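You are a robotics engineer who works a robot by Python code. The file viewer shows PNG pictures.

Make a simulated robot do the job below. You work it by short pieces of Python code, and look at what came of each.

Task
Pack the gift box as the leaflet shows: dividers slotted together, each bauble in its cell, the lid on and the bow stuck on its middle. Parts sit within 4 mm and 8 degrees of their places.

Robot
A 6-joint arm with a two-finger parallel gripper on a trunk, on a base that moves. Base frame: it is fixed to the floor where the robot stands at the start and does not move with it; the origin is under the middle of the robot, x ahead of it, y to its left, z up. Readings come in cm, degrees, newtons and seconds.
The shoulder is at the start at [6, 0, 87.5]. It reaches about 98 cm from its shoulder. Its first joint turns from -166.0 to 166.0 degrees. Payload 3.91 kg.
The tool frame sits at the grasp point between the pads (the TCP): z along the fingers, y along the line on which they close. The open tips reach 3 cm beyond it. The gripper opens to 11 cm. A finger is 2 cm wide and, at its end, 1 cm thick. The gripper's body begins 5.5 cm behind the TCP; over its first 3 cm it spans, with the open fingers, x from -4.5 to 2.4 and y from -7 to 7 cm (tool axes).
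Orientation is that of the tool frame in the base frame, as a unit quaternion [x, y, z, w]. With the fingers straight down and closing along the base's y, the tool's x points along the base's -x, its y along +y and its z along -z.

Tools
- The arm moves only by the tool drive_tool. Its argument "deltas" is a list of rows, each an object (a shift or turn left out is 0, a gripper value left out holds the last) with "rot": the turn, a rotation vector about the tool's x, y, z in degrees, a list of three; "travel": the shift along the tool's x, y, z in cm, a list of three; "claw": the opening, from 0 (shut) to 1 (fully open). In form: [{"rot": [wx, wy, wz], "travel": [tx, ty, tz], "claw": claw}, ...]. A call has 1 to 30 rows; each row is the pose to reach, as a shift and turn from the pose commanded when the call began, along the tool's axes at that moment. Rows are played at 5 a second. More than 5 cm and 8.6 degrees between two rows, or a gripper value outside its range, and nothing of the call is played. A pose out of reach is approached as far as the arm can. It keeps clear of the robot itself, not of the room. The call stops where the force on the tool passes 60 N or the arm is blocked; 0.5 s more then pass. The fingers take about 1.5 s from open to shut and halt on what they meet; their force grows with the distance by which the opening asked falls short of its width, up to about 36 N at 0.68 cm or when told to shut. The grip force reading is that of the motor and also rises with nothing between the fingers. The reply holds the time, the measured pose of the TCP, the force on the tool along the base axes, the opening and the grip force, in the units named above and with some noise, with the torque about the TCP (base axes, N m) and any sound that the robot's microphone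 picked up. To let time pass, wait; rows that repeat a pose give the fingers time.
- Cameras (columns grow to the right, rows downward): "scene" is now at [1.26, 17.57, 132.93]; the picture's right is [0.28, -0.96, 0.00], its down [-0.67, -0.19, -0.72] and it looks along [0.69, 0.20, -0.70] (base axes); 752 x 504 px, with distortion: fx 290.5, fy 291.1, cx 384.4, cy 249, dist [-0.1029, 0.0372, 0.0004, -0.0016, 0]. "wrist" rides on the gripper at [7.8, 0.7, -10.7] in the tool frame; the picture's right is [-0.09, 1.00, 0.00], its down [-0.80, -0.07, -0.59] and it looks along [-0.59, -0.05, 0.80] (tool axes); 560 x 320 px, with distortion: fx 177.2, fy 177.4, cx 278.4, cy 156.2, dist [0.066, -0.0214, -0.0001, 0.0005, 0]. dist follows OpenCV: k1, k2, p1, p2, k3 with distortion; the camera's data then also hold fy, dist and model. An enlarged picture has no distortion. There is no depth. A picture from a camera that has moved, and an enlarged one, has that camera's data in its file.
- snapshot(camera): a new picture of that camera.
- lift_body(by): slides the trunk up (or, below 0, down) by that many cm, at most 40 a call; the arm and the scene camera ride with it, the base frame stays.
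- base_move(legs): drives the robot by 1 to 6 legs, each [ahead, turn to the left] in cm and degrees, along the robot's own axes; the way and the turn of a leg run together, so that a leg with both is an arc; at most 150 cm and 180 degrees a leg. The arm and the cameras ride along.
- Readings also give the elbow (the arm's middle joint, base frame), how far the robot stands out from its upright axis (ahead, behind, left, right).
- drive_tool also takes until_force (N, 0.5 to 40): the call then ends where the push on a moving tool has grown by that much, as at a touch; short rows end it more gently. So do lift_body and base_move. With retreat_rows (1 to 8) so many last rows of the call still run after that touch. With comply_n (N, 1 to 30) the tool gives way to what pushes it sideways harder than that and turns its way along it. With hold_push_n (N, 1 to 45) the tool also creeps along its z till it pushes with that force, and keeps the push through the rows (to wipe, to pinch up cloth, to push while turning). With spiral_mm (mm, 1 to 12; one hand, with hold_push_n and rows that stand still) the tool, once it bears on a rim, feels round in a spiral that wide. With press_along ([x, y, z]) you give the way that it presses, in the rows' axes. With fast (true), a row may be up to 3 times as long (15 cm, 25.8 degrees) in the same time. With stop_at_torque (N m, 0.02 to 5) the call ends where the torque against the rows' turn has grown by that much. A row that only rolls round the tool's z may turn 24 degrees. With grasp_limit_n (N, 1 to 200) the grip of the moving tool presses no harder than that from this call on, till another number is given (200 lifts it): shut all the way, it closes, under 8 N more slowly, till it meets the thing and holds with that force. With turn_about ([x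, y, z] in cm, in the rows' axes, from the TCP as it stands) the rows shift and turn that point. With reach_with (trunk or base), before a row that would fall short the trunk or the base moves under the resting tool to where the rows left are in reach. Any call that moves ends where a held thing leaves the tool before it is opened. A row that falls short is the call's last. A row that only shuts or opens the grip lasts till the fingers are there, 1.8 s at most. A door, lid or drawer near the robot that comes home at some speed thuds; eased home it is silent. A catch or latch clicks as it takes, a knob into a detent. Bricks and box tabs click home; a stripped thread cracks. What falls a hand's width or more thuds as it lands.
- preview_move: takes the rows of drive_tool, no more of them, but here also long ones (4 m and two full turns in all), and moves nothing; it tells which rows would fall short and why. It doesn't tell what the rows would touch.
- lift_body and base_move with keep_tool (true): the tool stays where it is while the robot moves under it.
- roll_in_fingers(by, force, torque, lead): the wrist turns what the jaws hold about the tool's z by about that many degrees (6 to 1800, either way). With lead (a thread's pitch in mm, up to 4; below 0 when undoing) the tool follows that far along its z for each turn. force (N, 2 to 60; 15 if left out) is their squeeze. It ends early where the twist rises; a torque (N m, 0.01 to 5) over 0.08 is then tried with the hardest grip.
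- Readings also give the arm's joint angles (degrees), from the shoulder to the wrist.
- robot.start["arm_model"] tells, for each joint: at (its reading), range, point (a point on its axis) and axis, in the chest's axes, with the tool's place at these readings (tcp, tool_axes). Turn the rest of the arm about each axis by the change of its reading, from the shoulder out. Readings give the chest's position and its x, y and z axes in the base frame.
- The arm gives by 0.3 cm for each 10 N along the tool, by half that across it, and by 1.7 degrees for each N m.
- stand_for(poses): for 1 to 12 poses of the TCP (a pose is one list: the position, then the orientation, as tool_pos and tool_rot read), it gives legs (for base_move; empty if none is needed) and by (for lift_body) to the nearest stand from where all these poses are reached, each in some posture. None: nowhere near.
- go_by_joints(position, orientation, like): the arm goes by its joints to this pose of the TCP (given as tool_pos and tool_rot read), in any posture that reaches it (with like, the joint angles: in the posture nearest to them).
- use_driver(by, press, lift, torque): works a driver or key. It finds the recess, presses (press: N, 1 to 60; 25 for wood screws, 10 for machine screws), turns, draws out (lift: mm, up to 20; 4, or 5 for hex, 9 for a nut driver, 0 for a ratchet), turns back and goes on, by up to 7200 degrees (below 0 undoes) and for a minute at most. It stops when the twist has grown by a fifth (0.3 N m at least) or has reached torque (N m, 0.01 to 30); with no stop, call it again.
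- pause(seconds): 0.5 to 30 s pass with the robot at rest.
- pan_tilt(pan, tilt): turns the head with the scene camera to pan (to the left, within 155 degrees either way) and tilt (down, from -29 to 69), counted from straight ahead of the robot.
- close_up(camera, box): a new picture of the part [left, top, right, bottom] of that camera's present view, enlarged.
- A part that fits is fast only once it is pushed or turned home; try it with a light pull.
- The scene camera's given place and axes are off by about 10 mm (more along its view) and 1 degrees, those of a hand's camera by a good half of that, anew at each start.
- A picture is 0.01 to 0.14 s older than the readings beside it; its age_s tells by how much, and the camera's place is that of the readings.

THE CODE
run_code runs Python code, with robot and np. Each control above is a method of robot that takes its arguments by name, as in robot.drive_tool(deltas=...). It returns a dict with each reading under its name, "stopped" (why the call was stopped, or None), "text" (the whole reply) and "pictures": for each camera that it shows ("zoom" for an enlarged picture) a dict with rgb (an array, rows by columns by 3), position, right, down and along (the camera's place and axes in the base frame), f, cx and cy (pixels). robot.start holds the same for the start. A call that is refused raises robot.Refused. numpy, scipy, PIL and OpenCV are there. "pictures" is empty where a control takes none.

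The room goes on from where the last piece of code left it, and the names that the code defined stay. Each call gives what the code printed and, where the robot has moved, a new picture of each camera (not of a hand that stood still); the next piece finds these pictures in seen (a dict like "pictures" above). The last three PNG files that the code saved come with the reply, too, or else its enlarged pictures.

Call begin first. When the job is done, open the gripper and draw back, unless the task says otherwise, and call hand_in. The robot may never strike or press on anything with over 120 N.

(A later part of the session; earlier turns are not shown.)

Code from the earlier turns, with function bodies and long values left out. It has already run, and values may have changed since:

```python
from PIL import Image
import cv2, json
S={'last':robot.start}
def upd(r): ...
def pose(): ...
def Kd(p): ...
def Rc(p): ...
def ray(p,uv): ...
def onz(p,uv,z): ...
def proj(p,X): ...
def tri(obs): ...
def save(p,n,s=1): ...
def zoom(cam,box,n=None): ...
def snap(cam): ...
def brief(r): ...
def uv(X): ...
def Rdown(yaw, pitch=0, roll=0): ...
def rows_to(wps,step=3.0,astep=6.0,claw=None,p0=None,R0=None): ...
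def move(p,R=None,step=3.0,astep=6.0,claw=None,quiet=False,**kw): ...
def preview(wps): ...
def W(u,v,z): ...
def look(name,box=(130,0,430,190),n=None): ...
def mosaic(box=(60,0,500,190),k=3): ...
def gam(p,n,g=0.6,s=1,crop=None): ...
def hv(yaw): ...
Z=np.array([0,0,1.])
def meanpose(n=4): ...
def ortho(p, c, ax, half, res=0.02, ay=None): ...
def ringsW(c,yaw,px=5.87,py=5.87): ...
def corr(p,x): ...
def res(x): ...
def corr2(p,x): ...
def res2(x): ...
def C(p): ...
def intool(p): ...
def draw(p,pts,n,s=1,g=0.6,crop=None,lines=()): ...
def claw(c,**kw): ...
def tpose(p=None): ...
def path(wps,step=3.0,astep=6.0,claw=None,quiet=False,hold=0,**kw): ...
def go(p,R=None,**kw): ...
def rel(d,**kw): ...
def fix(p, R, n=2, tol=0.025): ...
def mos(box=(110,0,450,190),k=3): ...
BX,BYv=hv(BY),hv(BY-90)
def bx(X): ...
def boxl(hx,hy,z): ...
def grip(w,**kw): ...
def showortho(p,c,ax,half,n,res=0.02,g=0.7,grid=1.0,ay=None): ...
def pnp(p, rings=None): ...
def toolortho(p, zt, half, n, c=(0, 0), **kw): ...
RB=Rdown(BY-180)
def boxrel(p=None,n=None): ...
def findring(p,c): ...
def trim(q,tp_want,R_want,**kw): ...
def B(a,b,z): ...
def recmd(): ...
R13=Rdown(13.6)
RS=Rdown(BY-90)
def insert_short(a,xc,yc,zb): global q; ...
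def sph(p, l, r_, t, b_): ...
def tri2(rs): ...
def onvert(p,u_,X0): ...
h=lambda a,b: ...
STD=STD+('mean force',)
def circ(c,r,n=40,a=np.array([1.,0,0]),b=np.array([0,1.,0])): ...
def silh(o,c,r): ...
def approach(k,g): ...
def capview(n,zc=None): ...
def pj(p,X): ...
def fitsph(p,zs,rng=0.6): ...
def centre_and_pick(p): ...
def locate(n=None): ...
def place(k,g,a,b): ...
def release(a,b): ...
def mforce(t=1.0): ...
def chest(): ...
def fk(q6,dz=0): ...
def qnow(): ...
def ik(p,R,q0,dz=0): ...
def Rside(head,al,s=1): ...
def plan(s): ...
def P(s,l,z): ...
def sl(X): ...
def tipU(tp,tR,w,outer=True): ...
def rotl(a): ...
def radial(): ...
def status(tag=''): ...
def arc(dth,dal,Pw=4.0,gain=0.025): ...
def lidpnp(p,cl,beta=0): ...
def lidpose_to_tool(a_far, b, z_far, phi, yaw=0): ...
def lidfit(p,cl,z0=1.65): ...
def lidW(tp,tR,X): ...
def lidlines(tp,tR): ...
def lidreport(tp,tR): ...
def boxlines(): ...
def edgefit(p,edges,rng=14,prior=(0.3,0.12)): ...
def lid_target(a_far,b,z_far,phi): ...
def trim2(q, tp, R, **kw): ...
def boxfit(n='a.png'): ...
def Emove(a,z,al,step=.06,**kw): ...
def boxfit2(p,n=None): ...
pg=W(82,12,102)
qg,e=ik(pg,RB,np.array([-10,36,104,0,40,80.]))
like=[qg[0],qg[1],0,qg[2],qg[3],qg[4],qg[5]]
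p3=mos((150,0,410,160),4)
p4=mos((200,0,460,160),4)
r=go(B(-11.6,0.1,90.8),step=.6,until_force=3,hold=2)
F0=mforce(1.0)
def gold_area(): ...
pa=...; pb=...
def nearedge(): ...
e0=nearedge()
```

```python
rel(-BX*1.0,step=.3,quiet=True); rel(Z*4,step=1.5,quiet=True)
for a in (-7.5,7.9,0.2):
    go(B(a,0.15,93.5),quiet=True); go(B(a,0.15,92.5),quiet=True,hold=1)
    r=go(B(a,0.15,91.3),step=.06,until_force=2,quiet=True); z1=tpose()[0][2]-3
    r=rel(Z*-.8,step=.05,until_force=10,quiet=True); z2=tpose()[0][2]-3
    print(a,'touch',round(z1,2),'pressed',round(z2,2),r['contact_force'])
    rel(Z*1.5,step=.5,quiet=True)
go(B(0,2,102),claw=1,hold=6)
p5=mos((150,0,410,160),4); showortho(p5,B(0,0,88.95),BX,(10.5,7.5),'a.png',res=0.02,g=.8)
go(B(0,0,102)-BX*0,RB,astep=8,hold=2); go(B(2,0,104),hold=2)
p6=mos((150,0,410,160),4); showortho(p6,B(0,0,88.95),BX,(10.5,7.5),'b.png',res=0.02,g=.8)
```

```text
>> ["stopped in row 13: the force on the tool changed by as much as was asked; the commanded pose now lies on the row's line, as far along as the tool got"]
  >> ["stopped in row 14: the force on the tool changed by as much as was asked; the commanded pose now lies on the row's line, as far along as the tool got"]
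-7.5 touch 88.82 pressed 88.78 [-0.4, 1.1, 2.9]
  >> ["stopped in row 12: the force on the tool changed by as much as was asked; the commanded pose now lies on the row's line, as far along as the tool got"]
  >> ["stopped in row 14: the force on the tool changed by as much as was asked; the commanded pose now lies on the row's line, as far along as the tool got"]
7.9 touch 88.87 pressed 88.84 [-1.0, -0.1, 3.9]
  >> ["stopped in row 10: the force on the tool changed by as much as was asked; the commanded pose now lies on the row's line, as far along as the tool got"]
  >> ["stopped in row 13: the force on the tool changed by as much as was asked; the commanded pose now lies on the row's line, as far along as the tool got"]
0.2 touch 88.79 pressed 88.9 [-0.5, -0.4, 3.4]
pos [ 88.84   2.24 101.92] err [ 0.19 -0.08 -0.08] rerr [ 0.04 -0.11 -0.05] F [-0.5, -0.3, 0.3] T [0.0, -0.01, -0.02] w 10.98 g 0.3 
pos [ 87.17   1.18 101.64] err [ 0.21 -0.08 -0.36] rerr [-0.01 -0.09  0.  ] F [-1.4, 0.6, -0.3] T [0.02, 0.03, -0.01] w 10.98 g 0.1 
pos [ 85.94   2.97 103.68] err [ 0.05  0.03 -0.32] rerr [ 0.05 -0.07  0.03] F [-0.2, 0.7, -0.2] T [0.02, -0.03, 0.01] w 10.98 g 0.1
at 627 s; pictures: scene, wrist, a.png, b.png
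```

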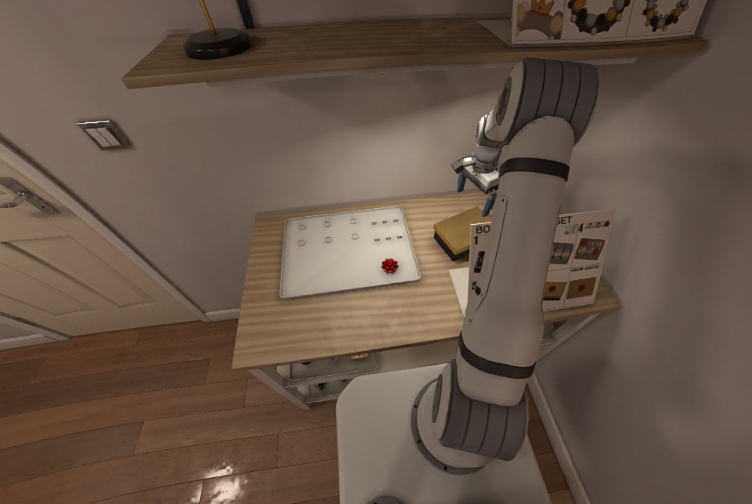

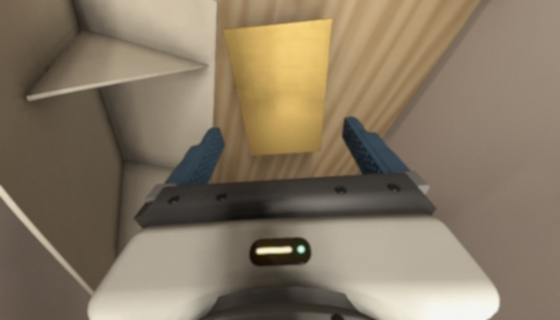

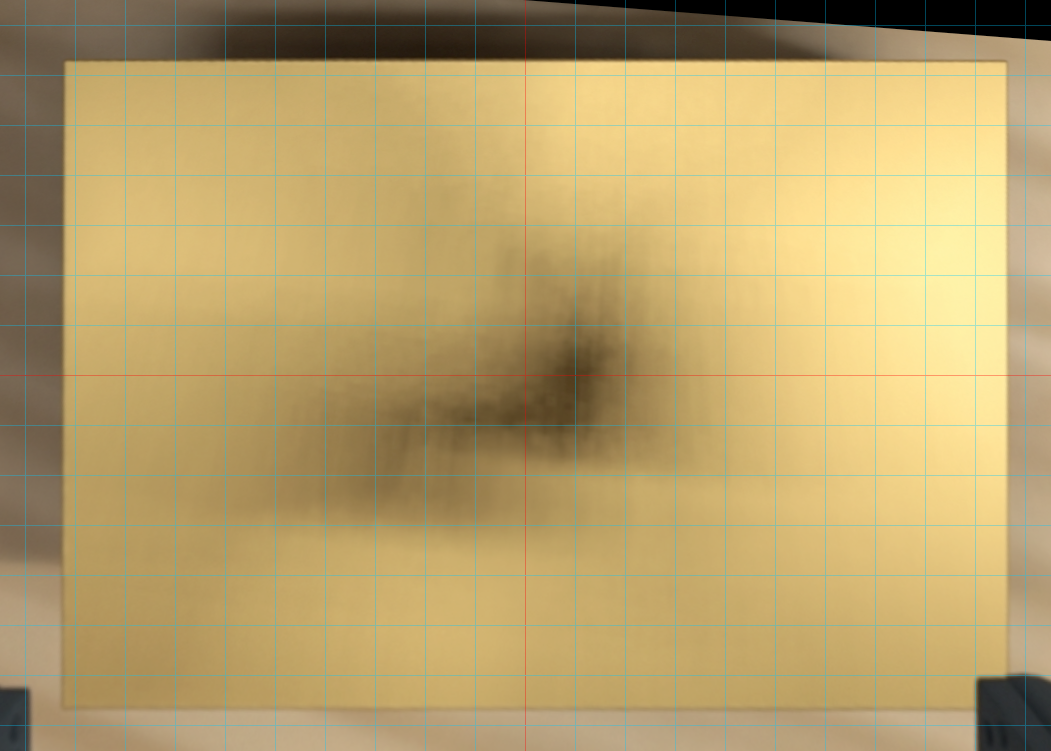

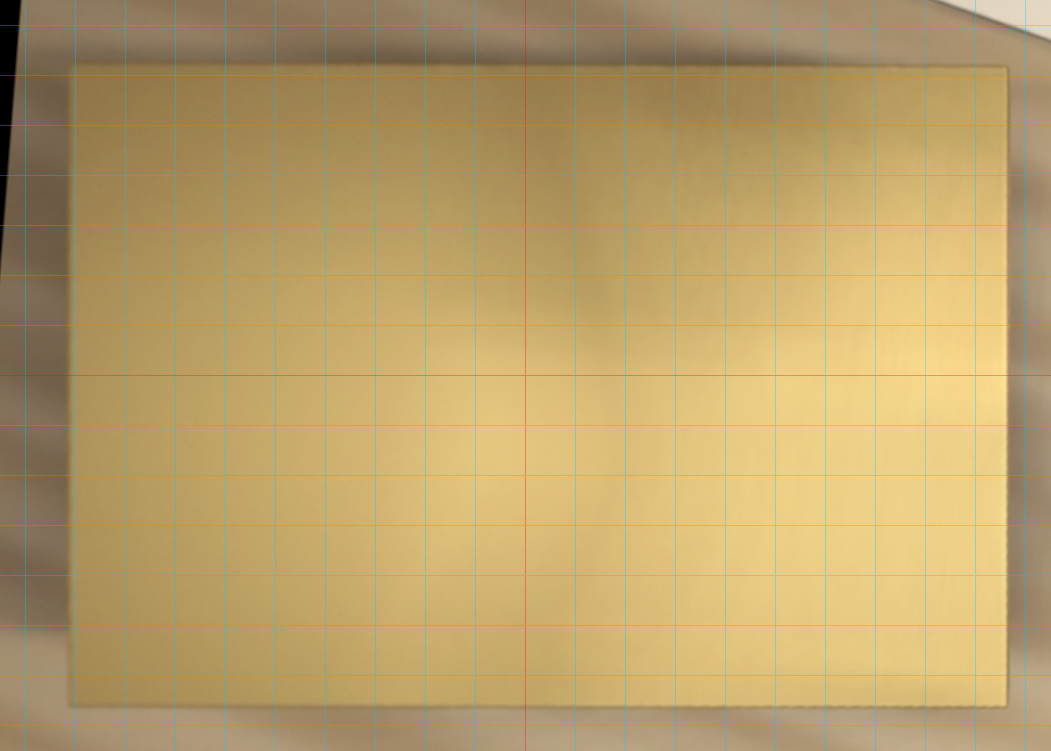

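```python
LIDC=B(0.24,0.2,88.88)
path([(W(86,3,100),R13),(W(84.3,8.7,96),R13)],astep=8,hold=2)
b1_=mos((232,0,325,90),6); gam(b1_,'a.png',g=.7,s=1.5)
bc0=onz(b1_,(290,165),84.5)
go(W(72,9.2,93),hold=2)
b2_=mos((232,80,325,180),6); gam(b2_,'b.png',g=.7,s=1.5)
print(S['last']['joint angles'])
```

```text
pos [80.38 27.31 95.78] err [ 0.2  -0.13 -0.22] rerr [-0.17  0.09 -0.15] F [0.2, 0.1, 0.0] T [-0.01, -0.01, -0.01] w 10.98 g 0.1 
pos [68.25 25.15 92.8 ] err [ 0.16 -0.01 -0.2 ] rerr [-0.13 -0.08 -0.15] F [-0.3, -0.6, -1.2] T [0.01, 0.01, 0.01] w 10.98 g 0.0 
[-6.0, 35.7, 0.0, 123.6, -0.3, 20.7, 5.1]
at 632 s; pictures: scene, wrist, a.png, b.png
```

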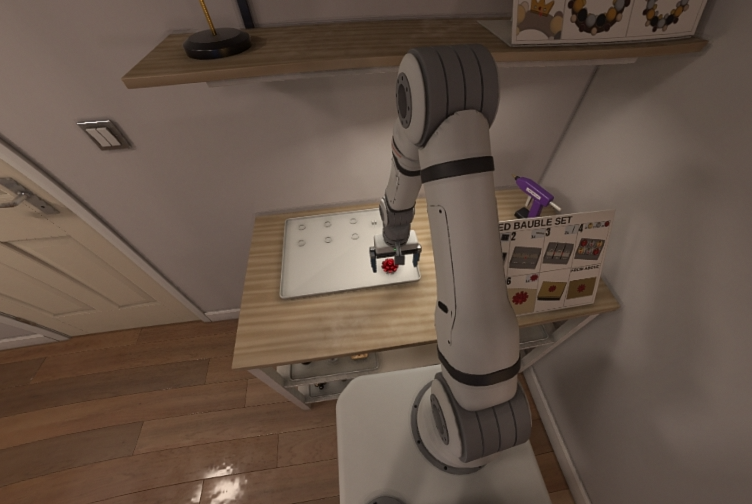

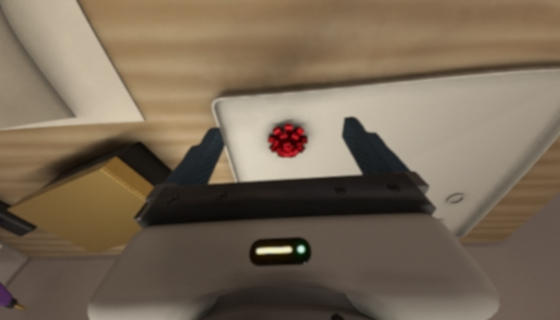

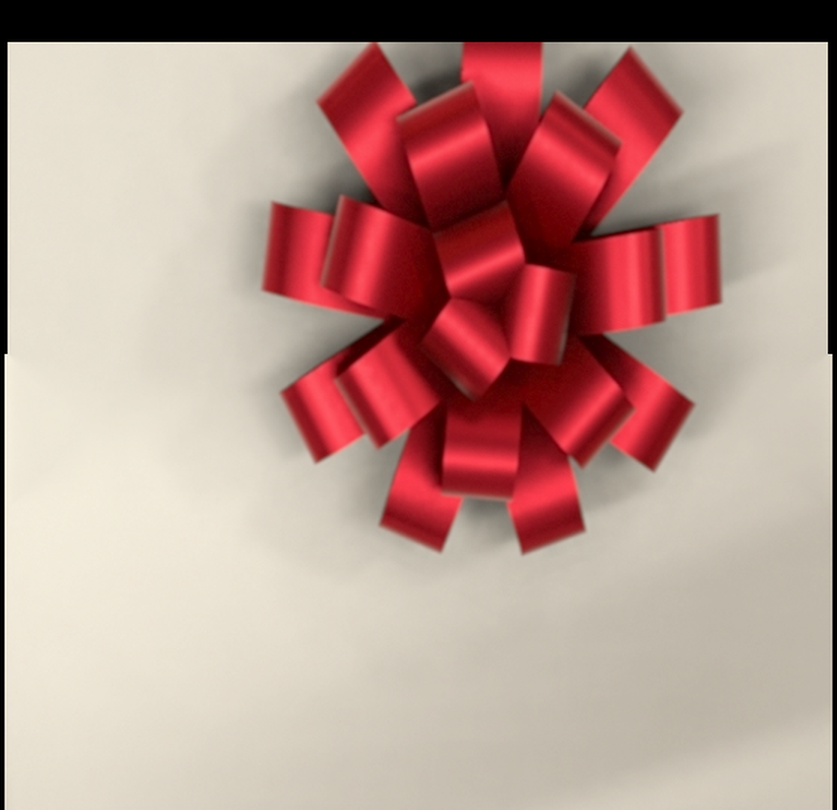

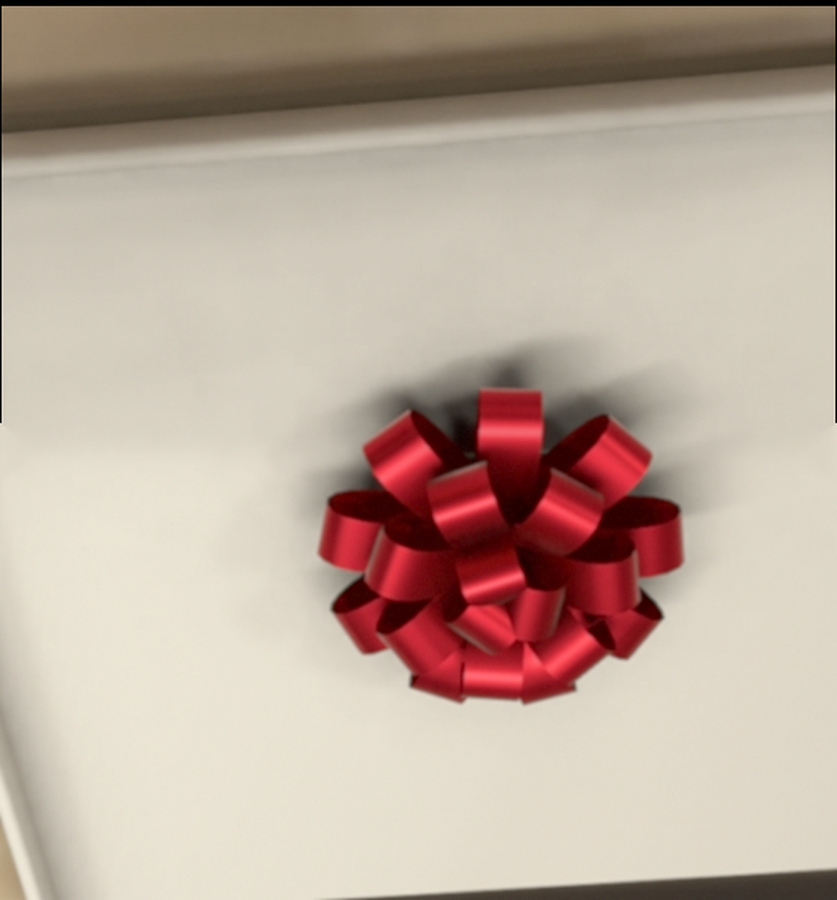

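```python
for o in ([(b1_,h(263,290)),(b2_,h(319,553))],[(b1_,h(722,302)),(b2_,h(684,563))],[(b1_,h(682,113)),(b2_,h(651,456))],[(b1_,h(317,102)),(b2_,h(364,453))],[(b1_,h(560,366)),(b2_,h(549,641))]):
    X,e=tri(o); print(X,uv(X),e)
z=zoom('scene',[555,270,605,308]); gam(z,'a.png',g=.6)
go(W(83.2,9.2,96),hold=2)
b3_=mos((232,0,325,90),6)
showortho(b3_,W(76.8,9.6,83.7),np.array([1.,0,0]),4,'b.png',res=0.01,g=.7)
```

```text
[73.44 24.09 83.65] [76.98  6.95 83.65] [0.06, 0.06]
[72.69 29.66 83.72] [77.5  12.55 83.72] [0.07, 0.07]
[71.01 28.73 83.61] [75.65 12.02 83.61] [0.07, 0.07]
[71.57 24.54 83.71] [75.26  7.81 83.71] [0.06, 0.06]
[73.57 27.69 84.99] [77.92 10.43 84.99] [0.02, 0.02]
pos [79.18 27.66 95.8 ] err [ 0.18 -0.02 -0.2 ] rerr [-0.06  0.06 -0.17] F [0.2, 0.6, 0.3] T [0.03, 0.0, 0.01] w 10.98 g 0.0
at 633 s; pictures: scene, wrist, a.png, b.png
```

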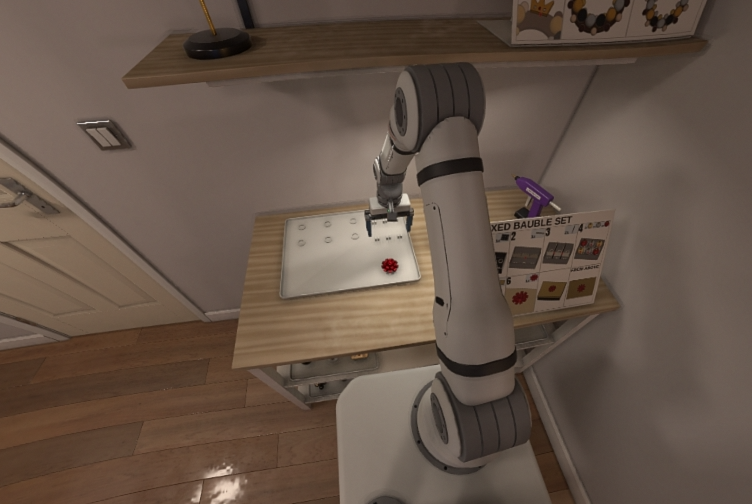

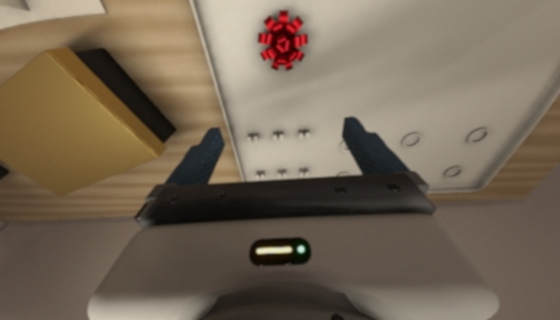

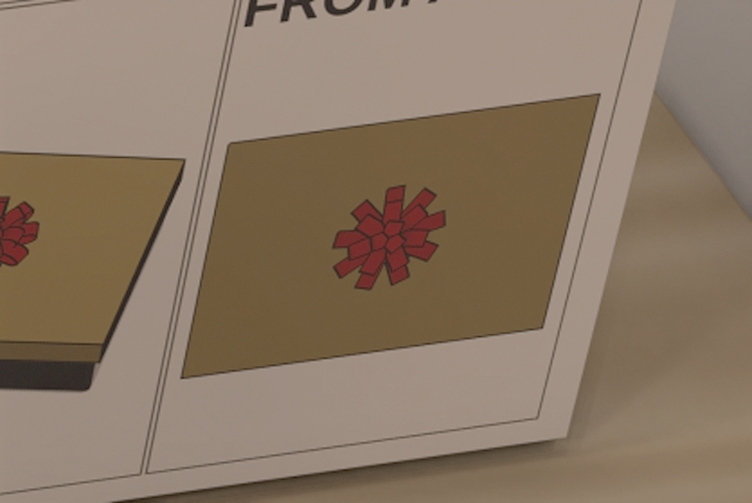

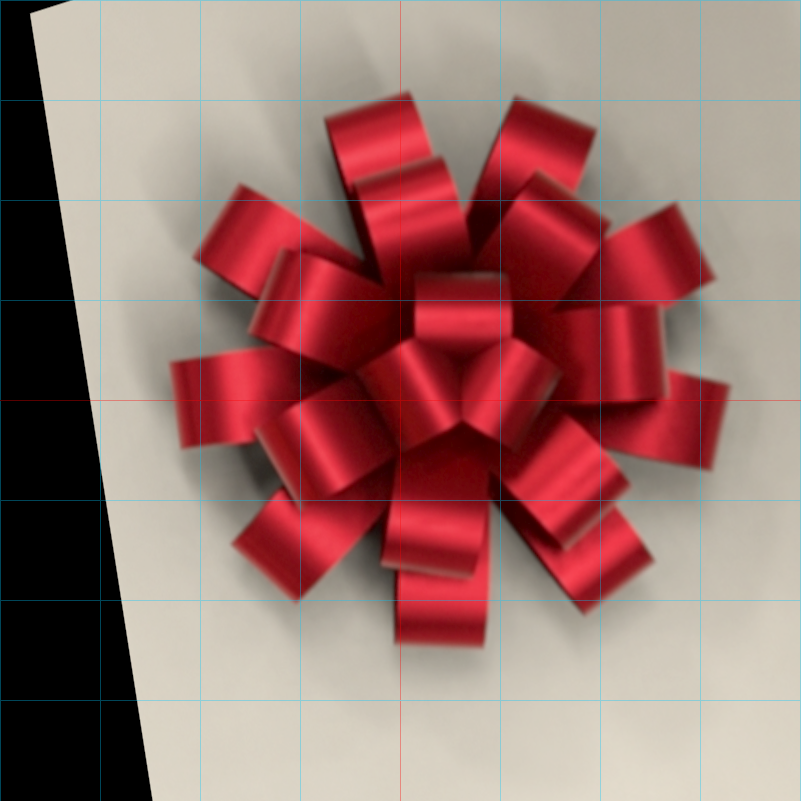

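```python
BOW=W(76.8,9.6,0)+np.array([.51,.31,0]); print(BOW)
acc=np.mean([zoom('scene',[555,270,605,308])['rgb'].astype(float) for i in range(4)],0).astype(np.uint8)
sc=110
Hm=cv2.getPerspectiveTransform(np.float32([(229,143),(600,94),(542,328),(181,378)]),np.float32([(-9.4,-6.45),(9.4,-6.45),(9.4,6.45),(-9.4,6.45)])*sc+400)
im=cv2.warpPerspective(acc,Hm,(800,800),flags=cv2.INTER_CUBIC); im=np.clip((im.astype(float)-25)*3,0,255).astype(np.uint8)
cv2.line(im,(400,0),(400,800),(0,255,255),1);cv2.line(im,(0,400),(800,400),(0,255,255),1)
Image.fromarray(im).save('a.png')
```

```text
[73.18 26.94  0.  ]
at 633 s; pictures: a.png
```

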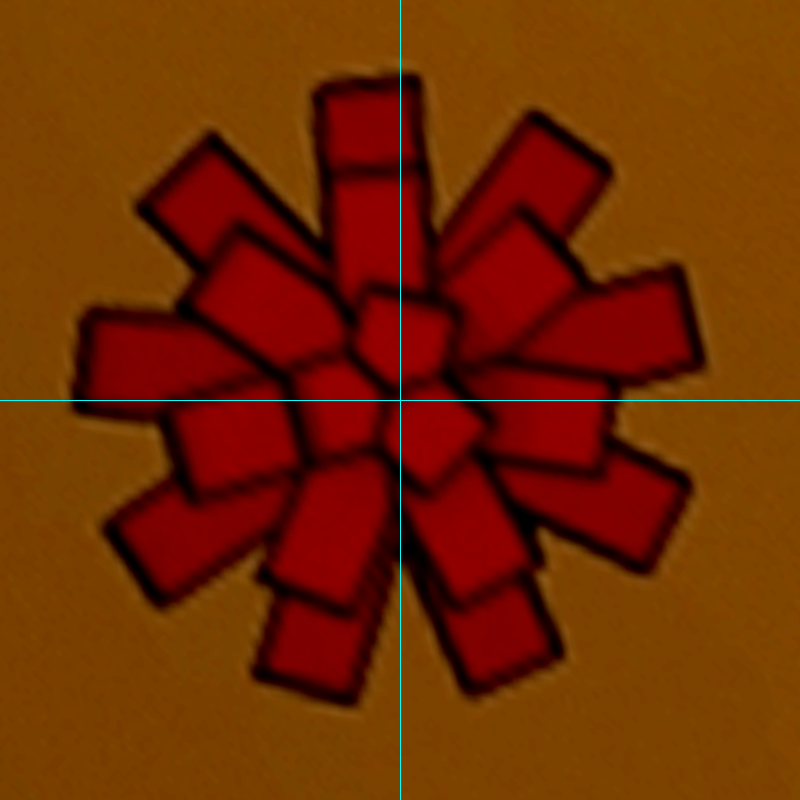

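```python
Rb=Rdown(17.6)
go(BOW+Z*92,Rb,claw=7.2/11,hold=4)
tp,tR=tpose(); off=.8*(S['cmd'][0]-tp)
r=go(BOW+Z*85.8+off,Rb,step=.6,until_force=3,hold=2)
p=mos((210,60,350,185),5); toolortho(p,p['tp'][2]-83.7,(4.5,4.5),'a.png',res=0.012,g=.7); print(p['tp'])
```

```text
pos [73.39 26.99 91.76] err [ 0.21  0.05 -0.24] rerr [-0.19 -0.14 -0.21] F [1.2, -0.1, 0.2] T [0.0, 0.0, 0.01] w 7.46 g 0.0 
pos [73.22 26.93 85.81] err [ 0.2   0.03 -0.19] rerr [-0.13 -0.16 -0.2 ] F [-0.3, 0.7, 0.3] T [-0.06, 0.0, 0.0] w 7.2 g 0.0 
[73.22 26.93 85.81]
at 638 s; pictures: scene, wrist, a.png
```

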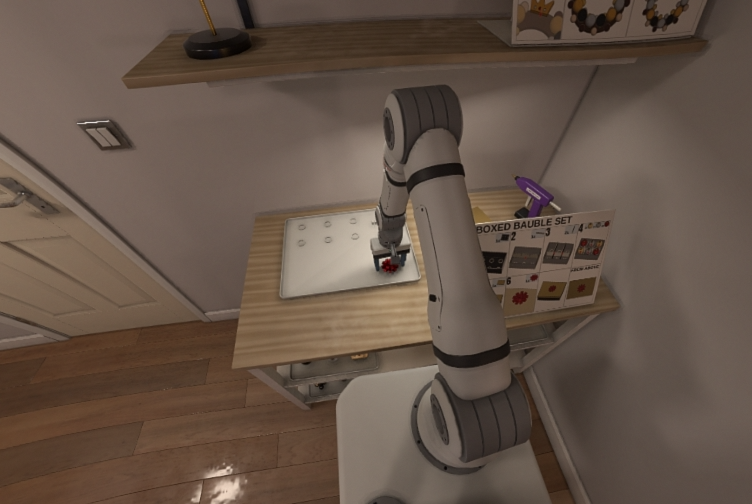

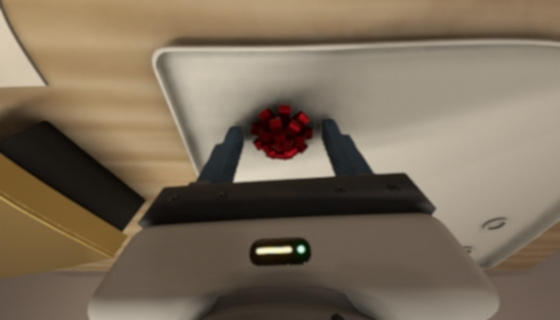

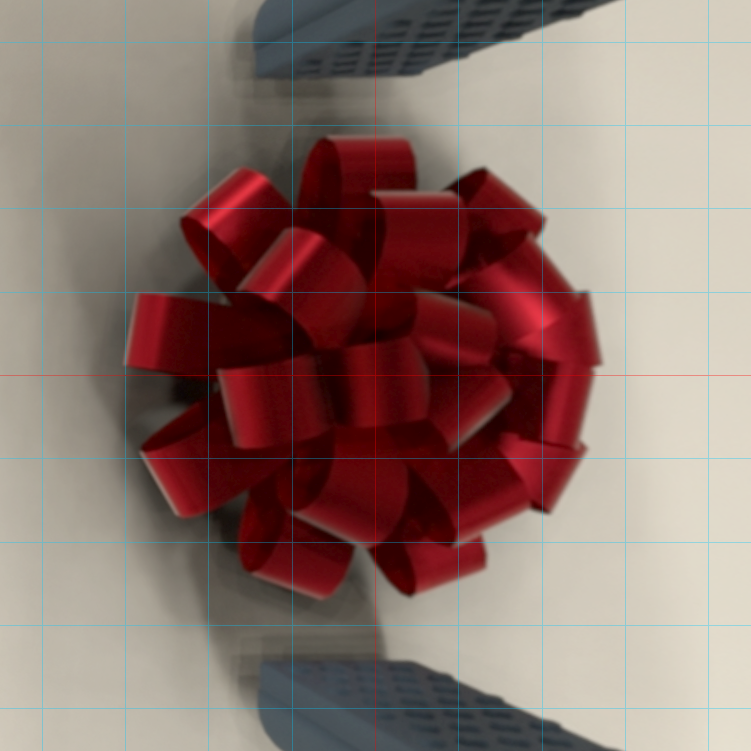

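```python
rel(Rb.apply([.12,.04,0]),hold=1,quiet=True)
zg=tpose()[0][2]
grip(0,grasp_limit_n=7)
r=rel(Z*1.2,step=.2,hold=2)
r=rel(Z*8,step=1.5,hold=2)
p=mos((210,60,350,185),5); toolortho(p,85.8-83.7,(4.5,4.5),'a.png',res=0.012,g=.7); print(zg)
```

```text
grip w 5.51 g 6.7 F [-1.0, -0.1, -0.2] T [-0.04, 0.05, -0.01] []
pos [73.2  26.79 87.05] err [ 0.31 -0.11 -0.14] rerr [-0.16 -0.05 -0.31] F [0.7, 0.4, 0.9] T [0.01, -0.02, 0.0] w 5.51 g 7.0 
pos [73.07 26.97 94.95] err [ 0.18  0.07 -0.25] rerr [-0.08  0.   -0.24] F [0.7, -0.5, -0.1] T [0.0, 0.0, -0.02] w 5.51 g 6.6 
85.85979875607768
at 644 s; pictures: scene, wrist, a.png
```

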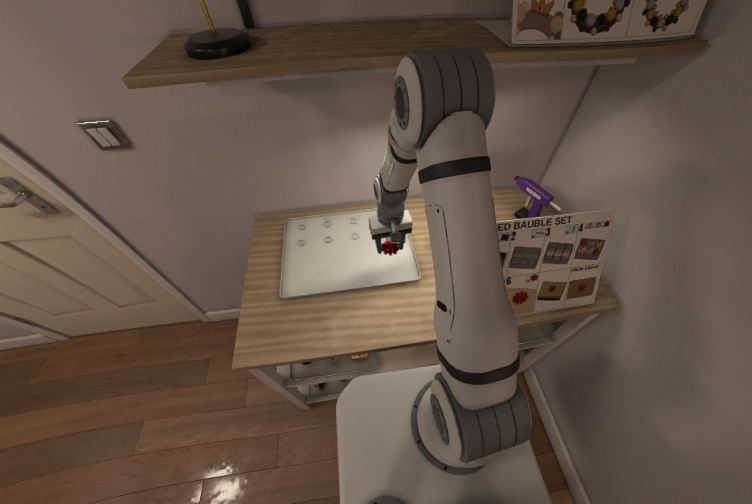

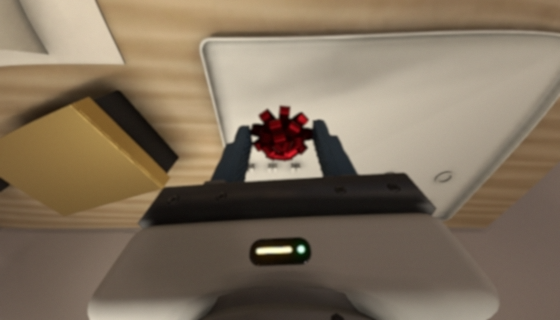

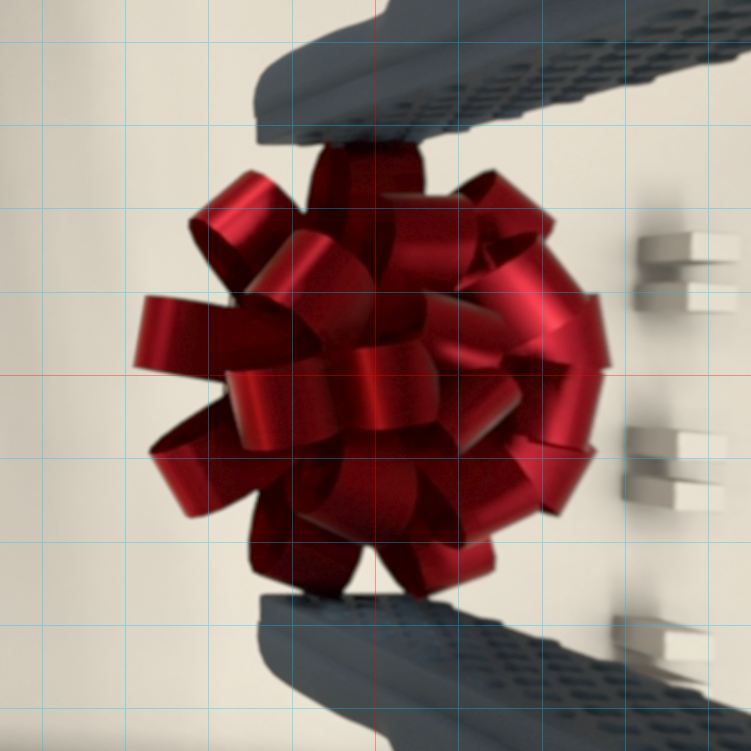

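```python
Rp=Rdown(17.6-71.1); BT=np.array([.04,.06,3.38])
tp,tR=tpose(); off=np.array([-.2,0,.22])
path([(W(85,4,97),Rdown(-20)),(LIDC-Rp.apply(BT)+Z*4+off,Rp)],step=2.5,hold=1)
go(LIDC-Rp.apply(BT)+Z*1.0+off,step=.6,hold=2)
def lidcentre(n='a.png'):
    p=mos((150,0,410,170),4)
    El=[(LIDC+BX*9.4+BYv*5,LIDC+BX*9.4-BYv*5),(LIDC+BX*9.4+BYv*6.45,LIDC+BX*0+BYv*6.45),(LIDC+BX*9.4-BYv*6.45,LIDC+BX*0-BYv*6.45)]
    showortho(p,LIDC,BX,(10.5,7.5),n,res=0.02,g=.8)
    d=p['tp']+p['tR'].apply(BT)-LIDC; print('bow base vs nominal lid centre',d@BX,d@BYv,d[2]); return p
p=lidcentre()
```

```text
pos [86.79  1.44 96.26] err [ 0.01 -0.06 -0.22] rerr [0.1  0.03 0.  ] F [-0.2, -0.2, -0.3] T [0.02, -0.01, 0.02] w 5.51 g 6.6 
pos [86.93  1.52 93.22] err [ 0.16  0.02 -0.26] rerr [ 0.19 -0.08 -0.39] F [-0.4, 0.5, 0.5] T [-0.04, -0.03, 0.02] w 5.51 g 6.6 
bow base vs nominal lid centre 0.045501681570430254 -0.015647005607588044 0.9609808283924508
at 649 s; pictures: scene, wrist, a.png
```

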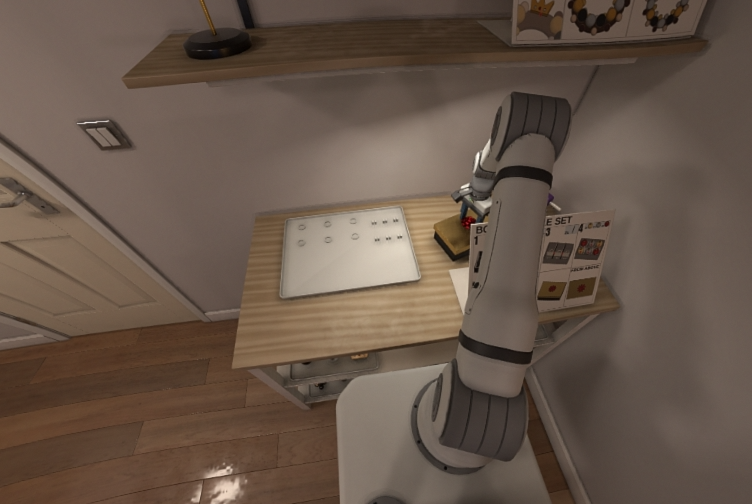

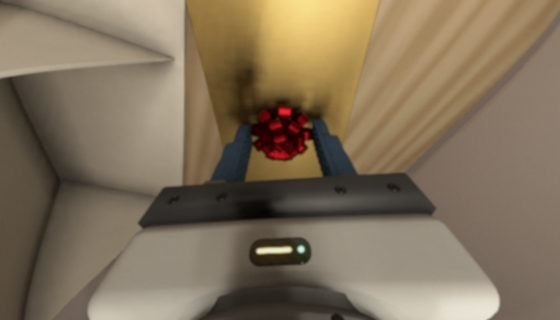

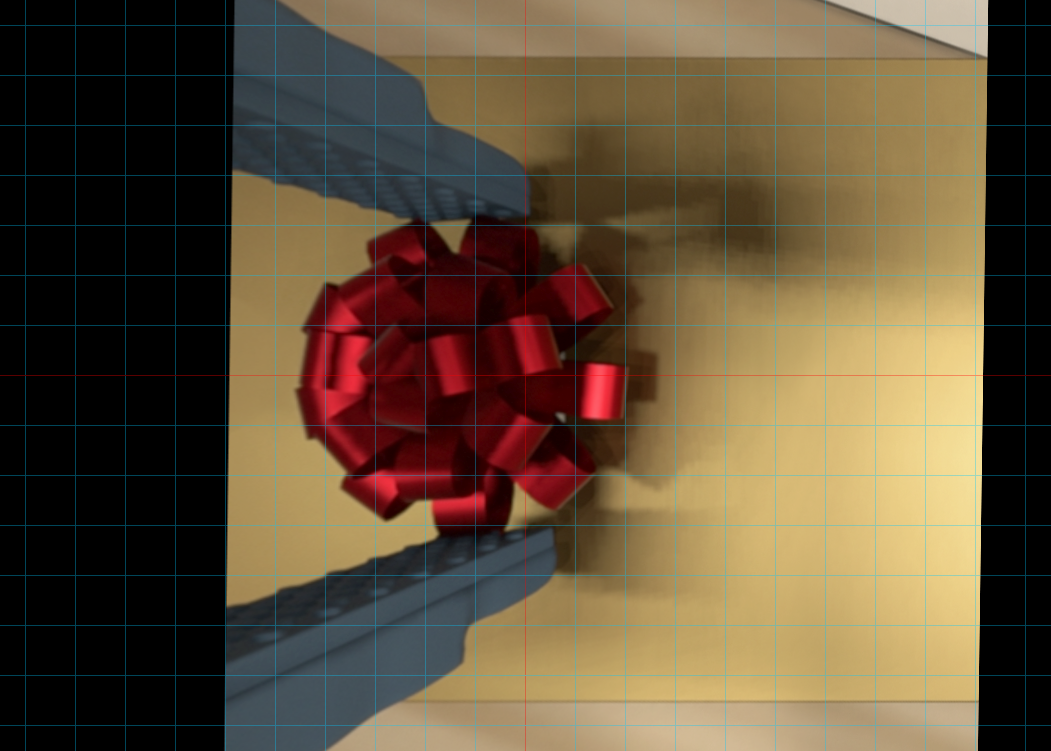

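```python
rel(BX*2+BYv*.1,step=.5,hold=2)
p=lidcentre()
```

```text
pos [85.91  3.14 93.22] err [ 0.12 -0.1  -0.26] rerr [ 0.04 -0.05 -0.4 ] F [-0.2, -0.6, 0.0] T [-0.02, -0.02, 0.05] w 5.51 g 6.9 
bow base vs nominal lid centre 1.9567071326563625 -0.02359672844435906 0.9568045433287296
at 651 s; pictures: scene, wrist, a.png
```

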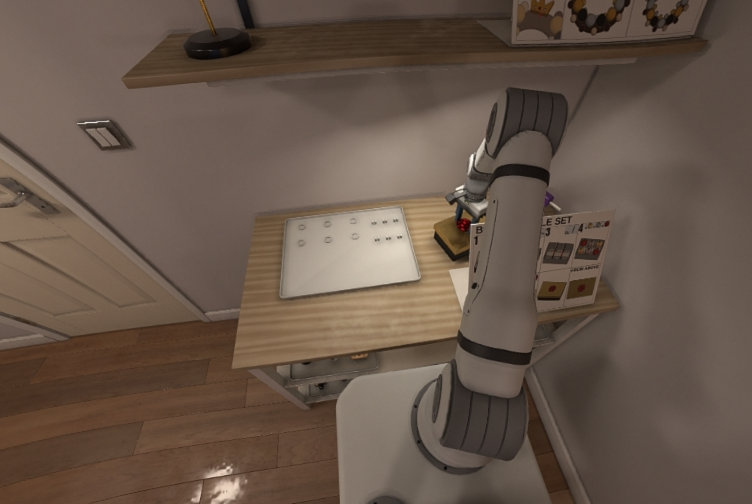

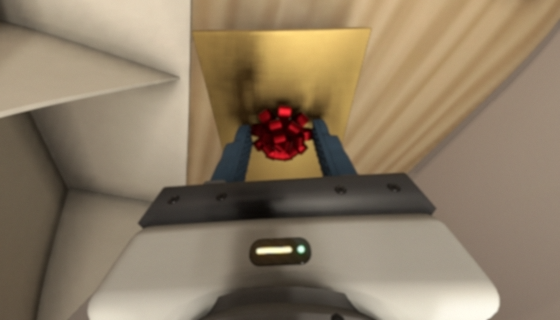

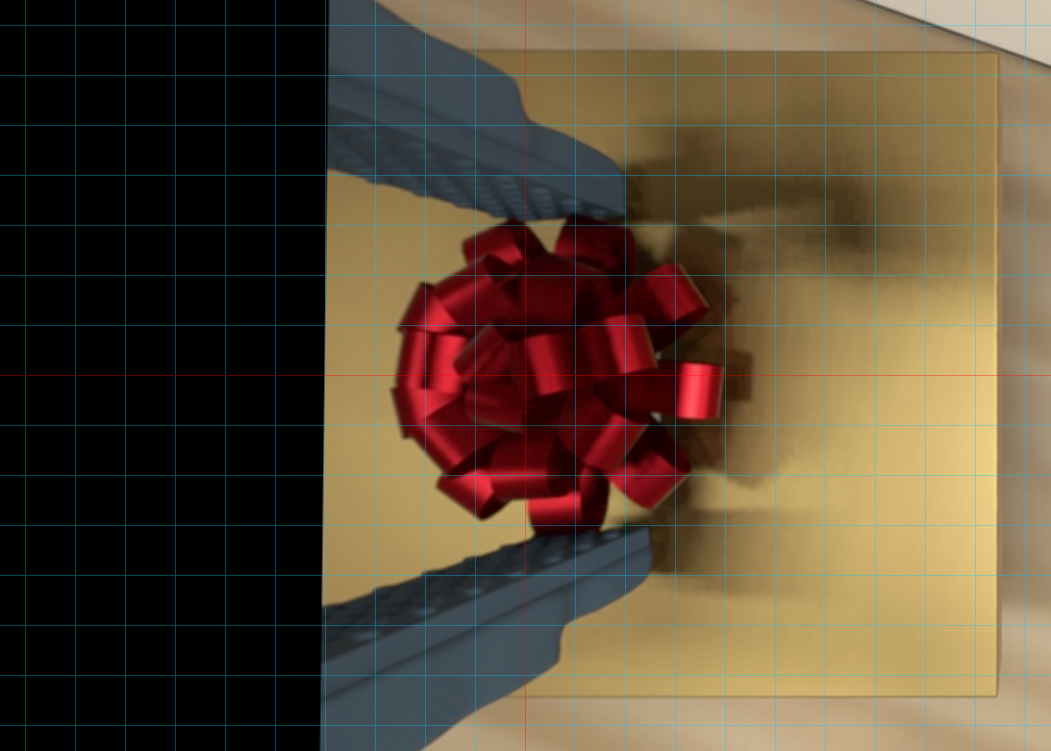

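```python
rel(-BX*1.92,step=.4,hold=2)
r=rel(Z*-1.4,step=.06,until_force=2)
print(tpose()[0]-Z*3.38)
r=rel(Z*-.5,step=.04,until_force=7); print(mforce(1.5),S['last']['text'].split('\n')[-2:])
p=lidcentre()
```

```text
pos [86.98  1.57 93.27] err [ 0.16 -0.05 -0.21] rerr [ 0.14 -0.04 -0.43] F [0.6, -0.1, 0.2] T [-0.01, 0.0, -0.01] w 5.51 g 6.8 
  >> ["stopped in row 20: the force on the tool changed by as much as was asked; the commanded pose now lies on the row's line, as far along as the tool got"]
pos [86.88  1.58 92.19] err [0. 0. 0.] rerr [0. 0. 0.] F [-0.8, 0.3, 1.6] T [0.01, -0.01, 0.01] w 5.51 g 6.8 STOP
[86.88  1.58 88.81]
  >> ["stopped in row 11: the force on the tool changed by as much as was asked; the commanded pose now lies on the row's line, as far along as the tool got"]
pos [86.9   1.57 92.19] err [0. 0. 0.] rerr [0. 0. 0.] F [0.0, -0.3, 1.1] T [-0.02, -0.02, 0.02] w 5.51 g 6.9 STOP
[ 0.2  -0.08  0.67] ['chest axes: [[0.9776, 0.2104, -0.0002], [-0.2104, 0.9776, 0.0], [0.0002, 0.0, 1.0]]', 'head pan, tilt: [-8.0, 52.0]']
bow base vs nominal lid centre 0.10309385191462807 -0.013345135662936306 -0.0746506258643791
at 661 s; pictures: scene, wrist, a.png
```

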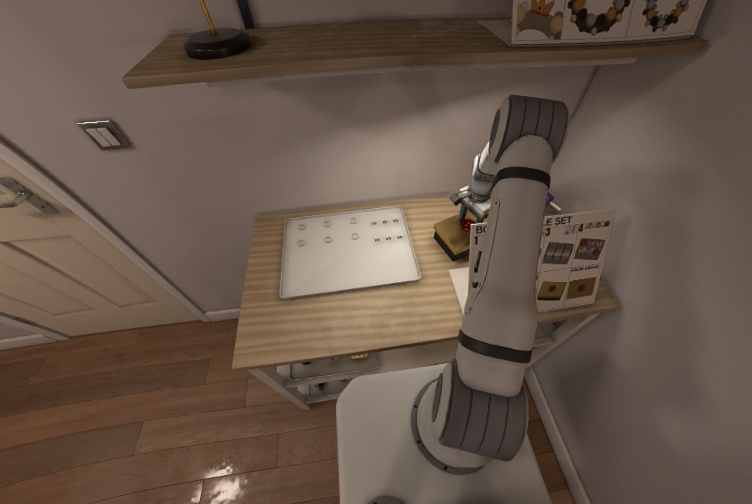

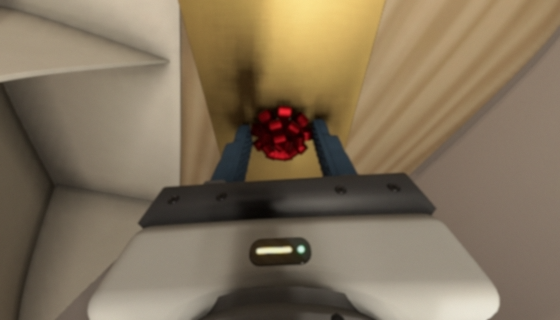

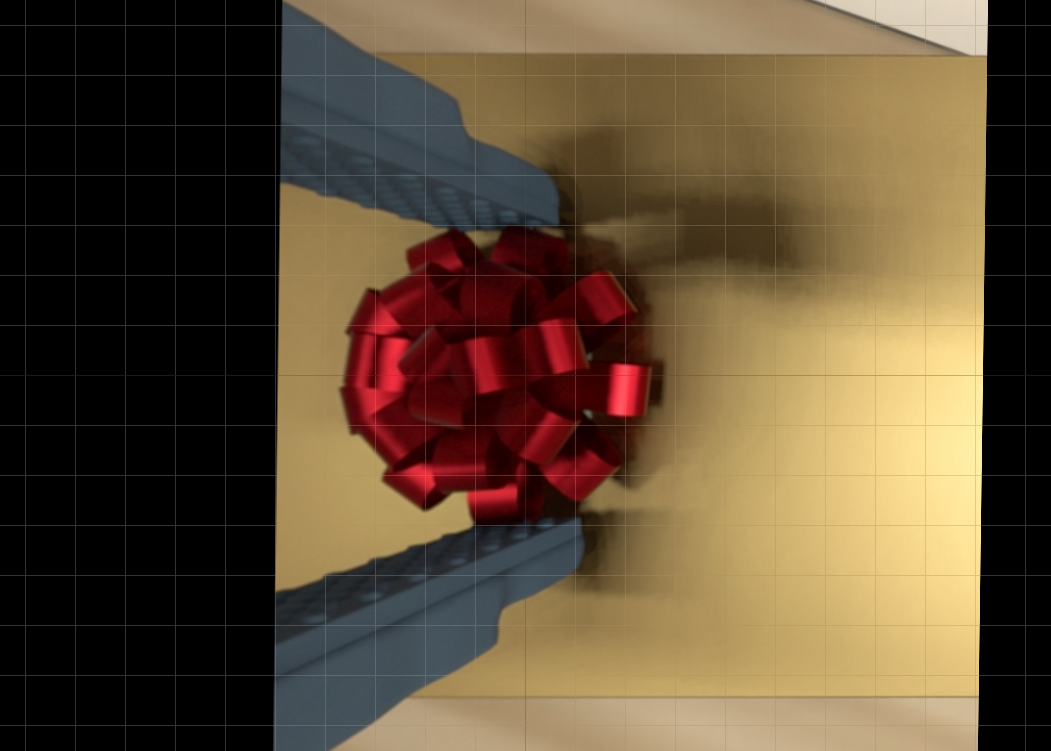

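```python
grip(7.0); rel(Z*4.5,step=1,quiet=True); grip(0,grasp_limit_n=20)
r=rel(Z*-1.3,step=.3,until_force=2,quiet=True)
if not r['stopped']: r=rel(Z*-1.6,step=.06,until_force=2)
print('top',tpose()[0][2]-3)
r=upd(robot.drive_tool(deltas=[{'travel':[0,0,0]}]*18,hold_push_n=10)); print(r['text']); S['cmd']=tpose()
rel(Z*3,step=.5)
go(LIDC+BYv*5.5+Z*11,RS,claw=1,astep=8,hold=6)
p7=mos((150,0,410,160),4)
i1=showortho(p7,LIDC,BX,(10.5,7.5),'a.png',res=0.02,g=.8)
showortho(p7,LIDC+Z*1.25,BX,4,'b.png',res=0.01,g=.7)
```

```text
grip w 7.0 g 0.1 F [-0.2, -0.7, 0.1] T [0.0, -0.02, 0.04] []
grip w 0.0 g 18.6 F [0.4, -0.6, -0.3] T [0.02, -0.04, -0.02] []
  >> ["stopped in row 17: the force on the tool changed by as much as was asked; the commanded pose now lies on the row's line, as far along as the tool got"]
pos [87.03  1.65 94.55] err [0. 0. 0.] rerr [0. 0. 0.] F [0.4, 0.4, -0.3] T [-0.01, 0.0, -0.02] w 0.0 g 18.3 STOP
top 91.54786829047259
clock: 675.5
tool_pos: [87.12, 1.48, 94.61]
tool_rot: [0.453, 0.892, 0.001, 0.0]
contact_force: [-1.4, -0.1, 8.5]
mean force: [-1.23, 0.21, 9.39]
ft_torque: [0.0, 0.03, -0.01]
width: 0.0
grip_force: 19.0
joint angles: [21.9, 49.0, 0.0, 88.3, 0.0, 42.6, 44.1]
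elbow: [59.5, 6.41, 139.68]
joints allow a turn about the tool's z of: [120.0, -210.0]
trunk travel left (down, up): [-58.9, 2.1]
robot x, y, heading: [21.51, 10.55, 12.1]
stands out: [68.2, 26.0, 26.3, 27.7]
chest position: [21.33, 10.57, 116.39]
chest axes: [[0.9776, 0.2104, 0.0006], [-0.2104, 0.9776, -0.0003], [-0.0006, 0.0001, 1.0]]
head pan, tilt: [-8.0, 52.0]
pos [86.95  1.65 97.18] err [-0.1   0.   -0.36] rerr [ 0.01 -0.08 -0.02] F [0.4, -0.4, -1.3] T [0.0, 0.01, -0.01] w 0.0 g 18.2 
pos [91.58  4.45 99.52] err [-0.07 -0.06 -0.36] rerr [-0.15  0.12  0.24] F [0.9, 0.3, -0.3] T [0.0, -0.01, -0.01] w 10.94 g 0.1
at 681 s; pictures: scene, wrist, a.png, b.png
```

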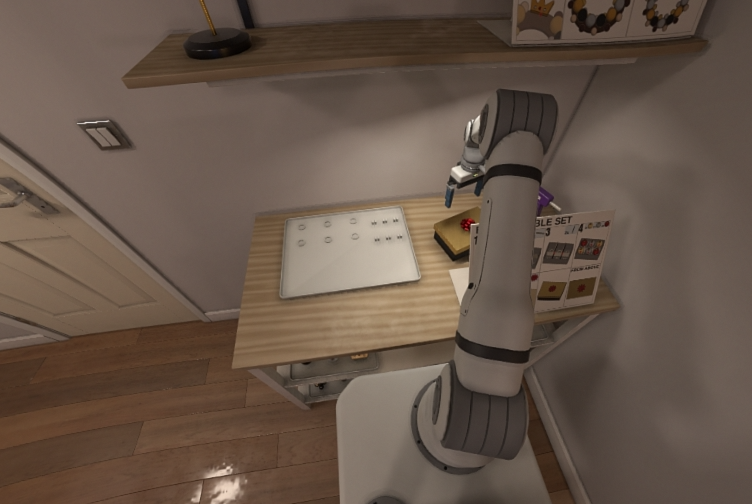

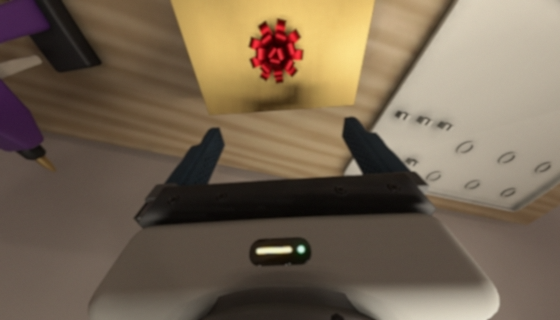

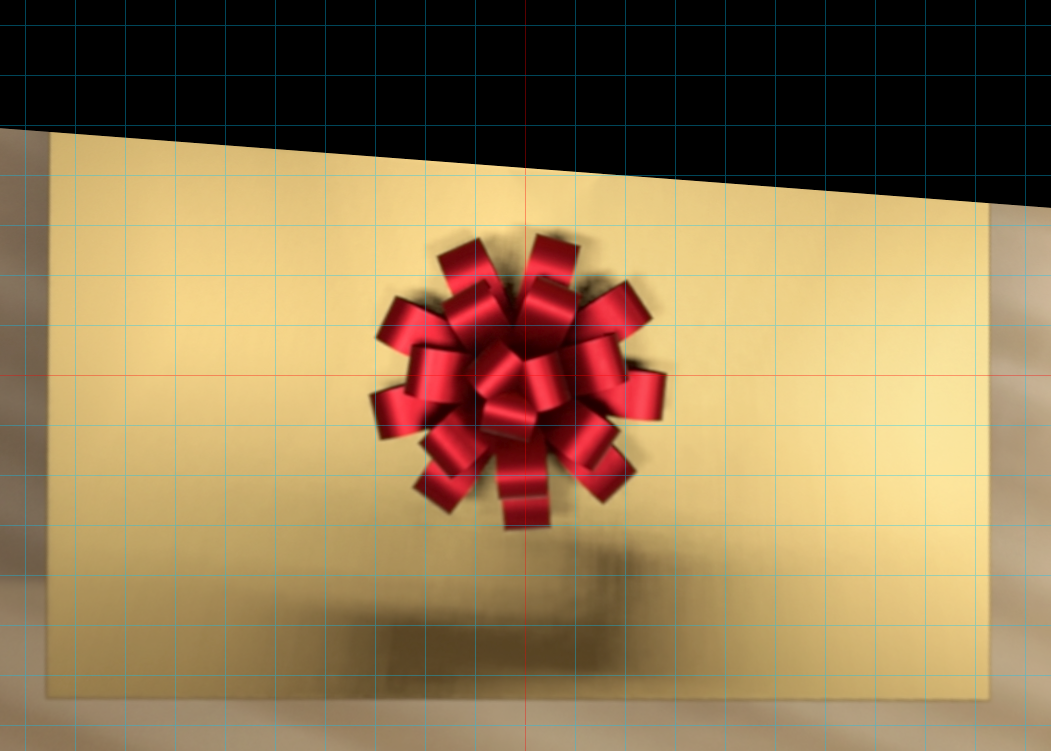

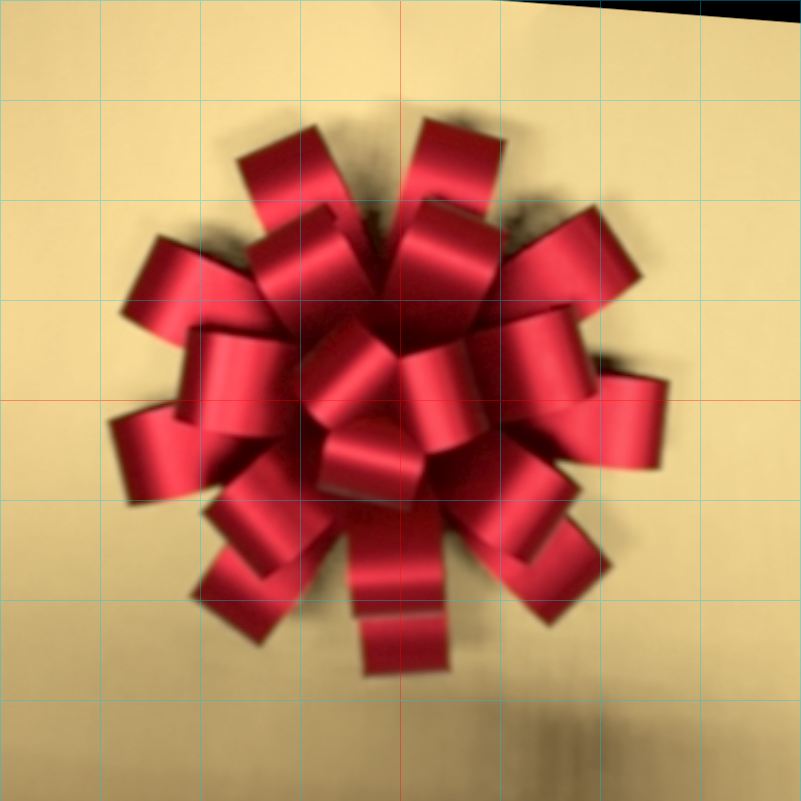

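```python
off=np.array([.05,0,.33])
go(LIDC-Rp.apply(BT)+Z*5+off,Rp,claw=7/11,astep=8,hold=5)
r=go(LIDC-Rp.apply(BT)+Z*.1+off,step=.5,until_force=3,hold=2)
p=mos((210,60,350,185),5); toolortho(p,p['tp'][2]-90.1,(4.5,4.5),'a.png',res=0.012,g=.7); print(p['tp'])
```

```text
pos [86.89  1.33 97.12] err [-0.13 -0.18 -0.47] rerr [ 0.2  -0.06  0.25] F [1.2, 0.2, -0.1] T [0.0, -0.03, -0.01] w 7.01 g 0.1 
pos [86.82  1.38 92.32] err [-0.21 -0.12 -0.37] rerr [ 0.07 -0.11  0.36] F [0.3, -0.3, -0.2] T [0.02, 0.02, -0.01] w 7.01 g 0.0 
[86.82  1.38 92.32]
at 686 s; pictures: scene, wrist, a.png
```

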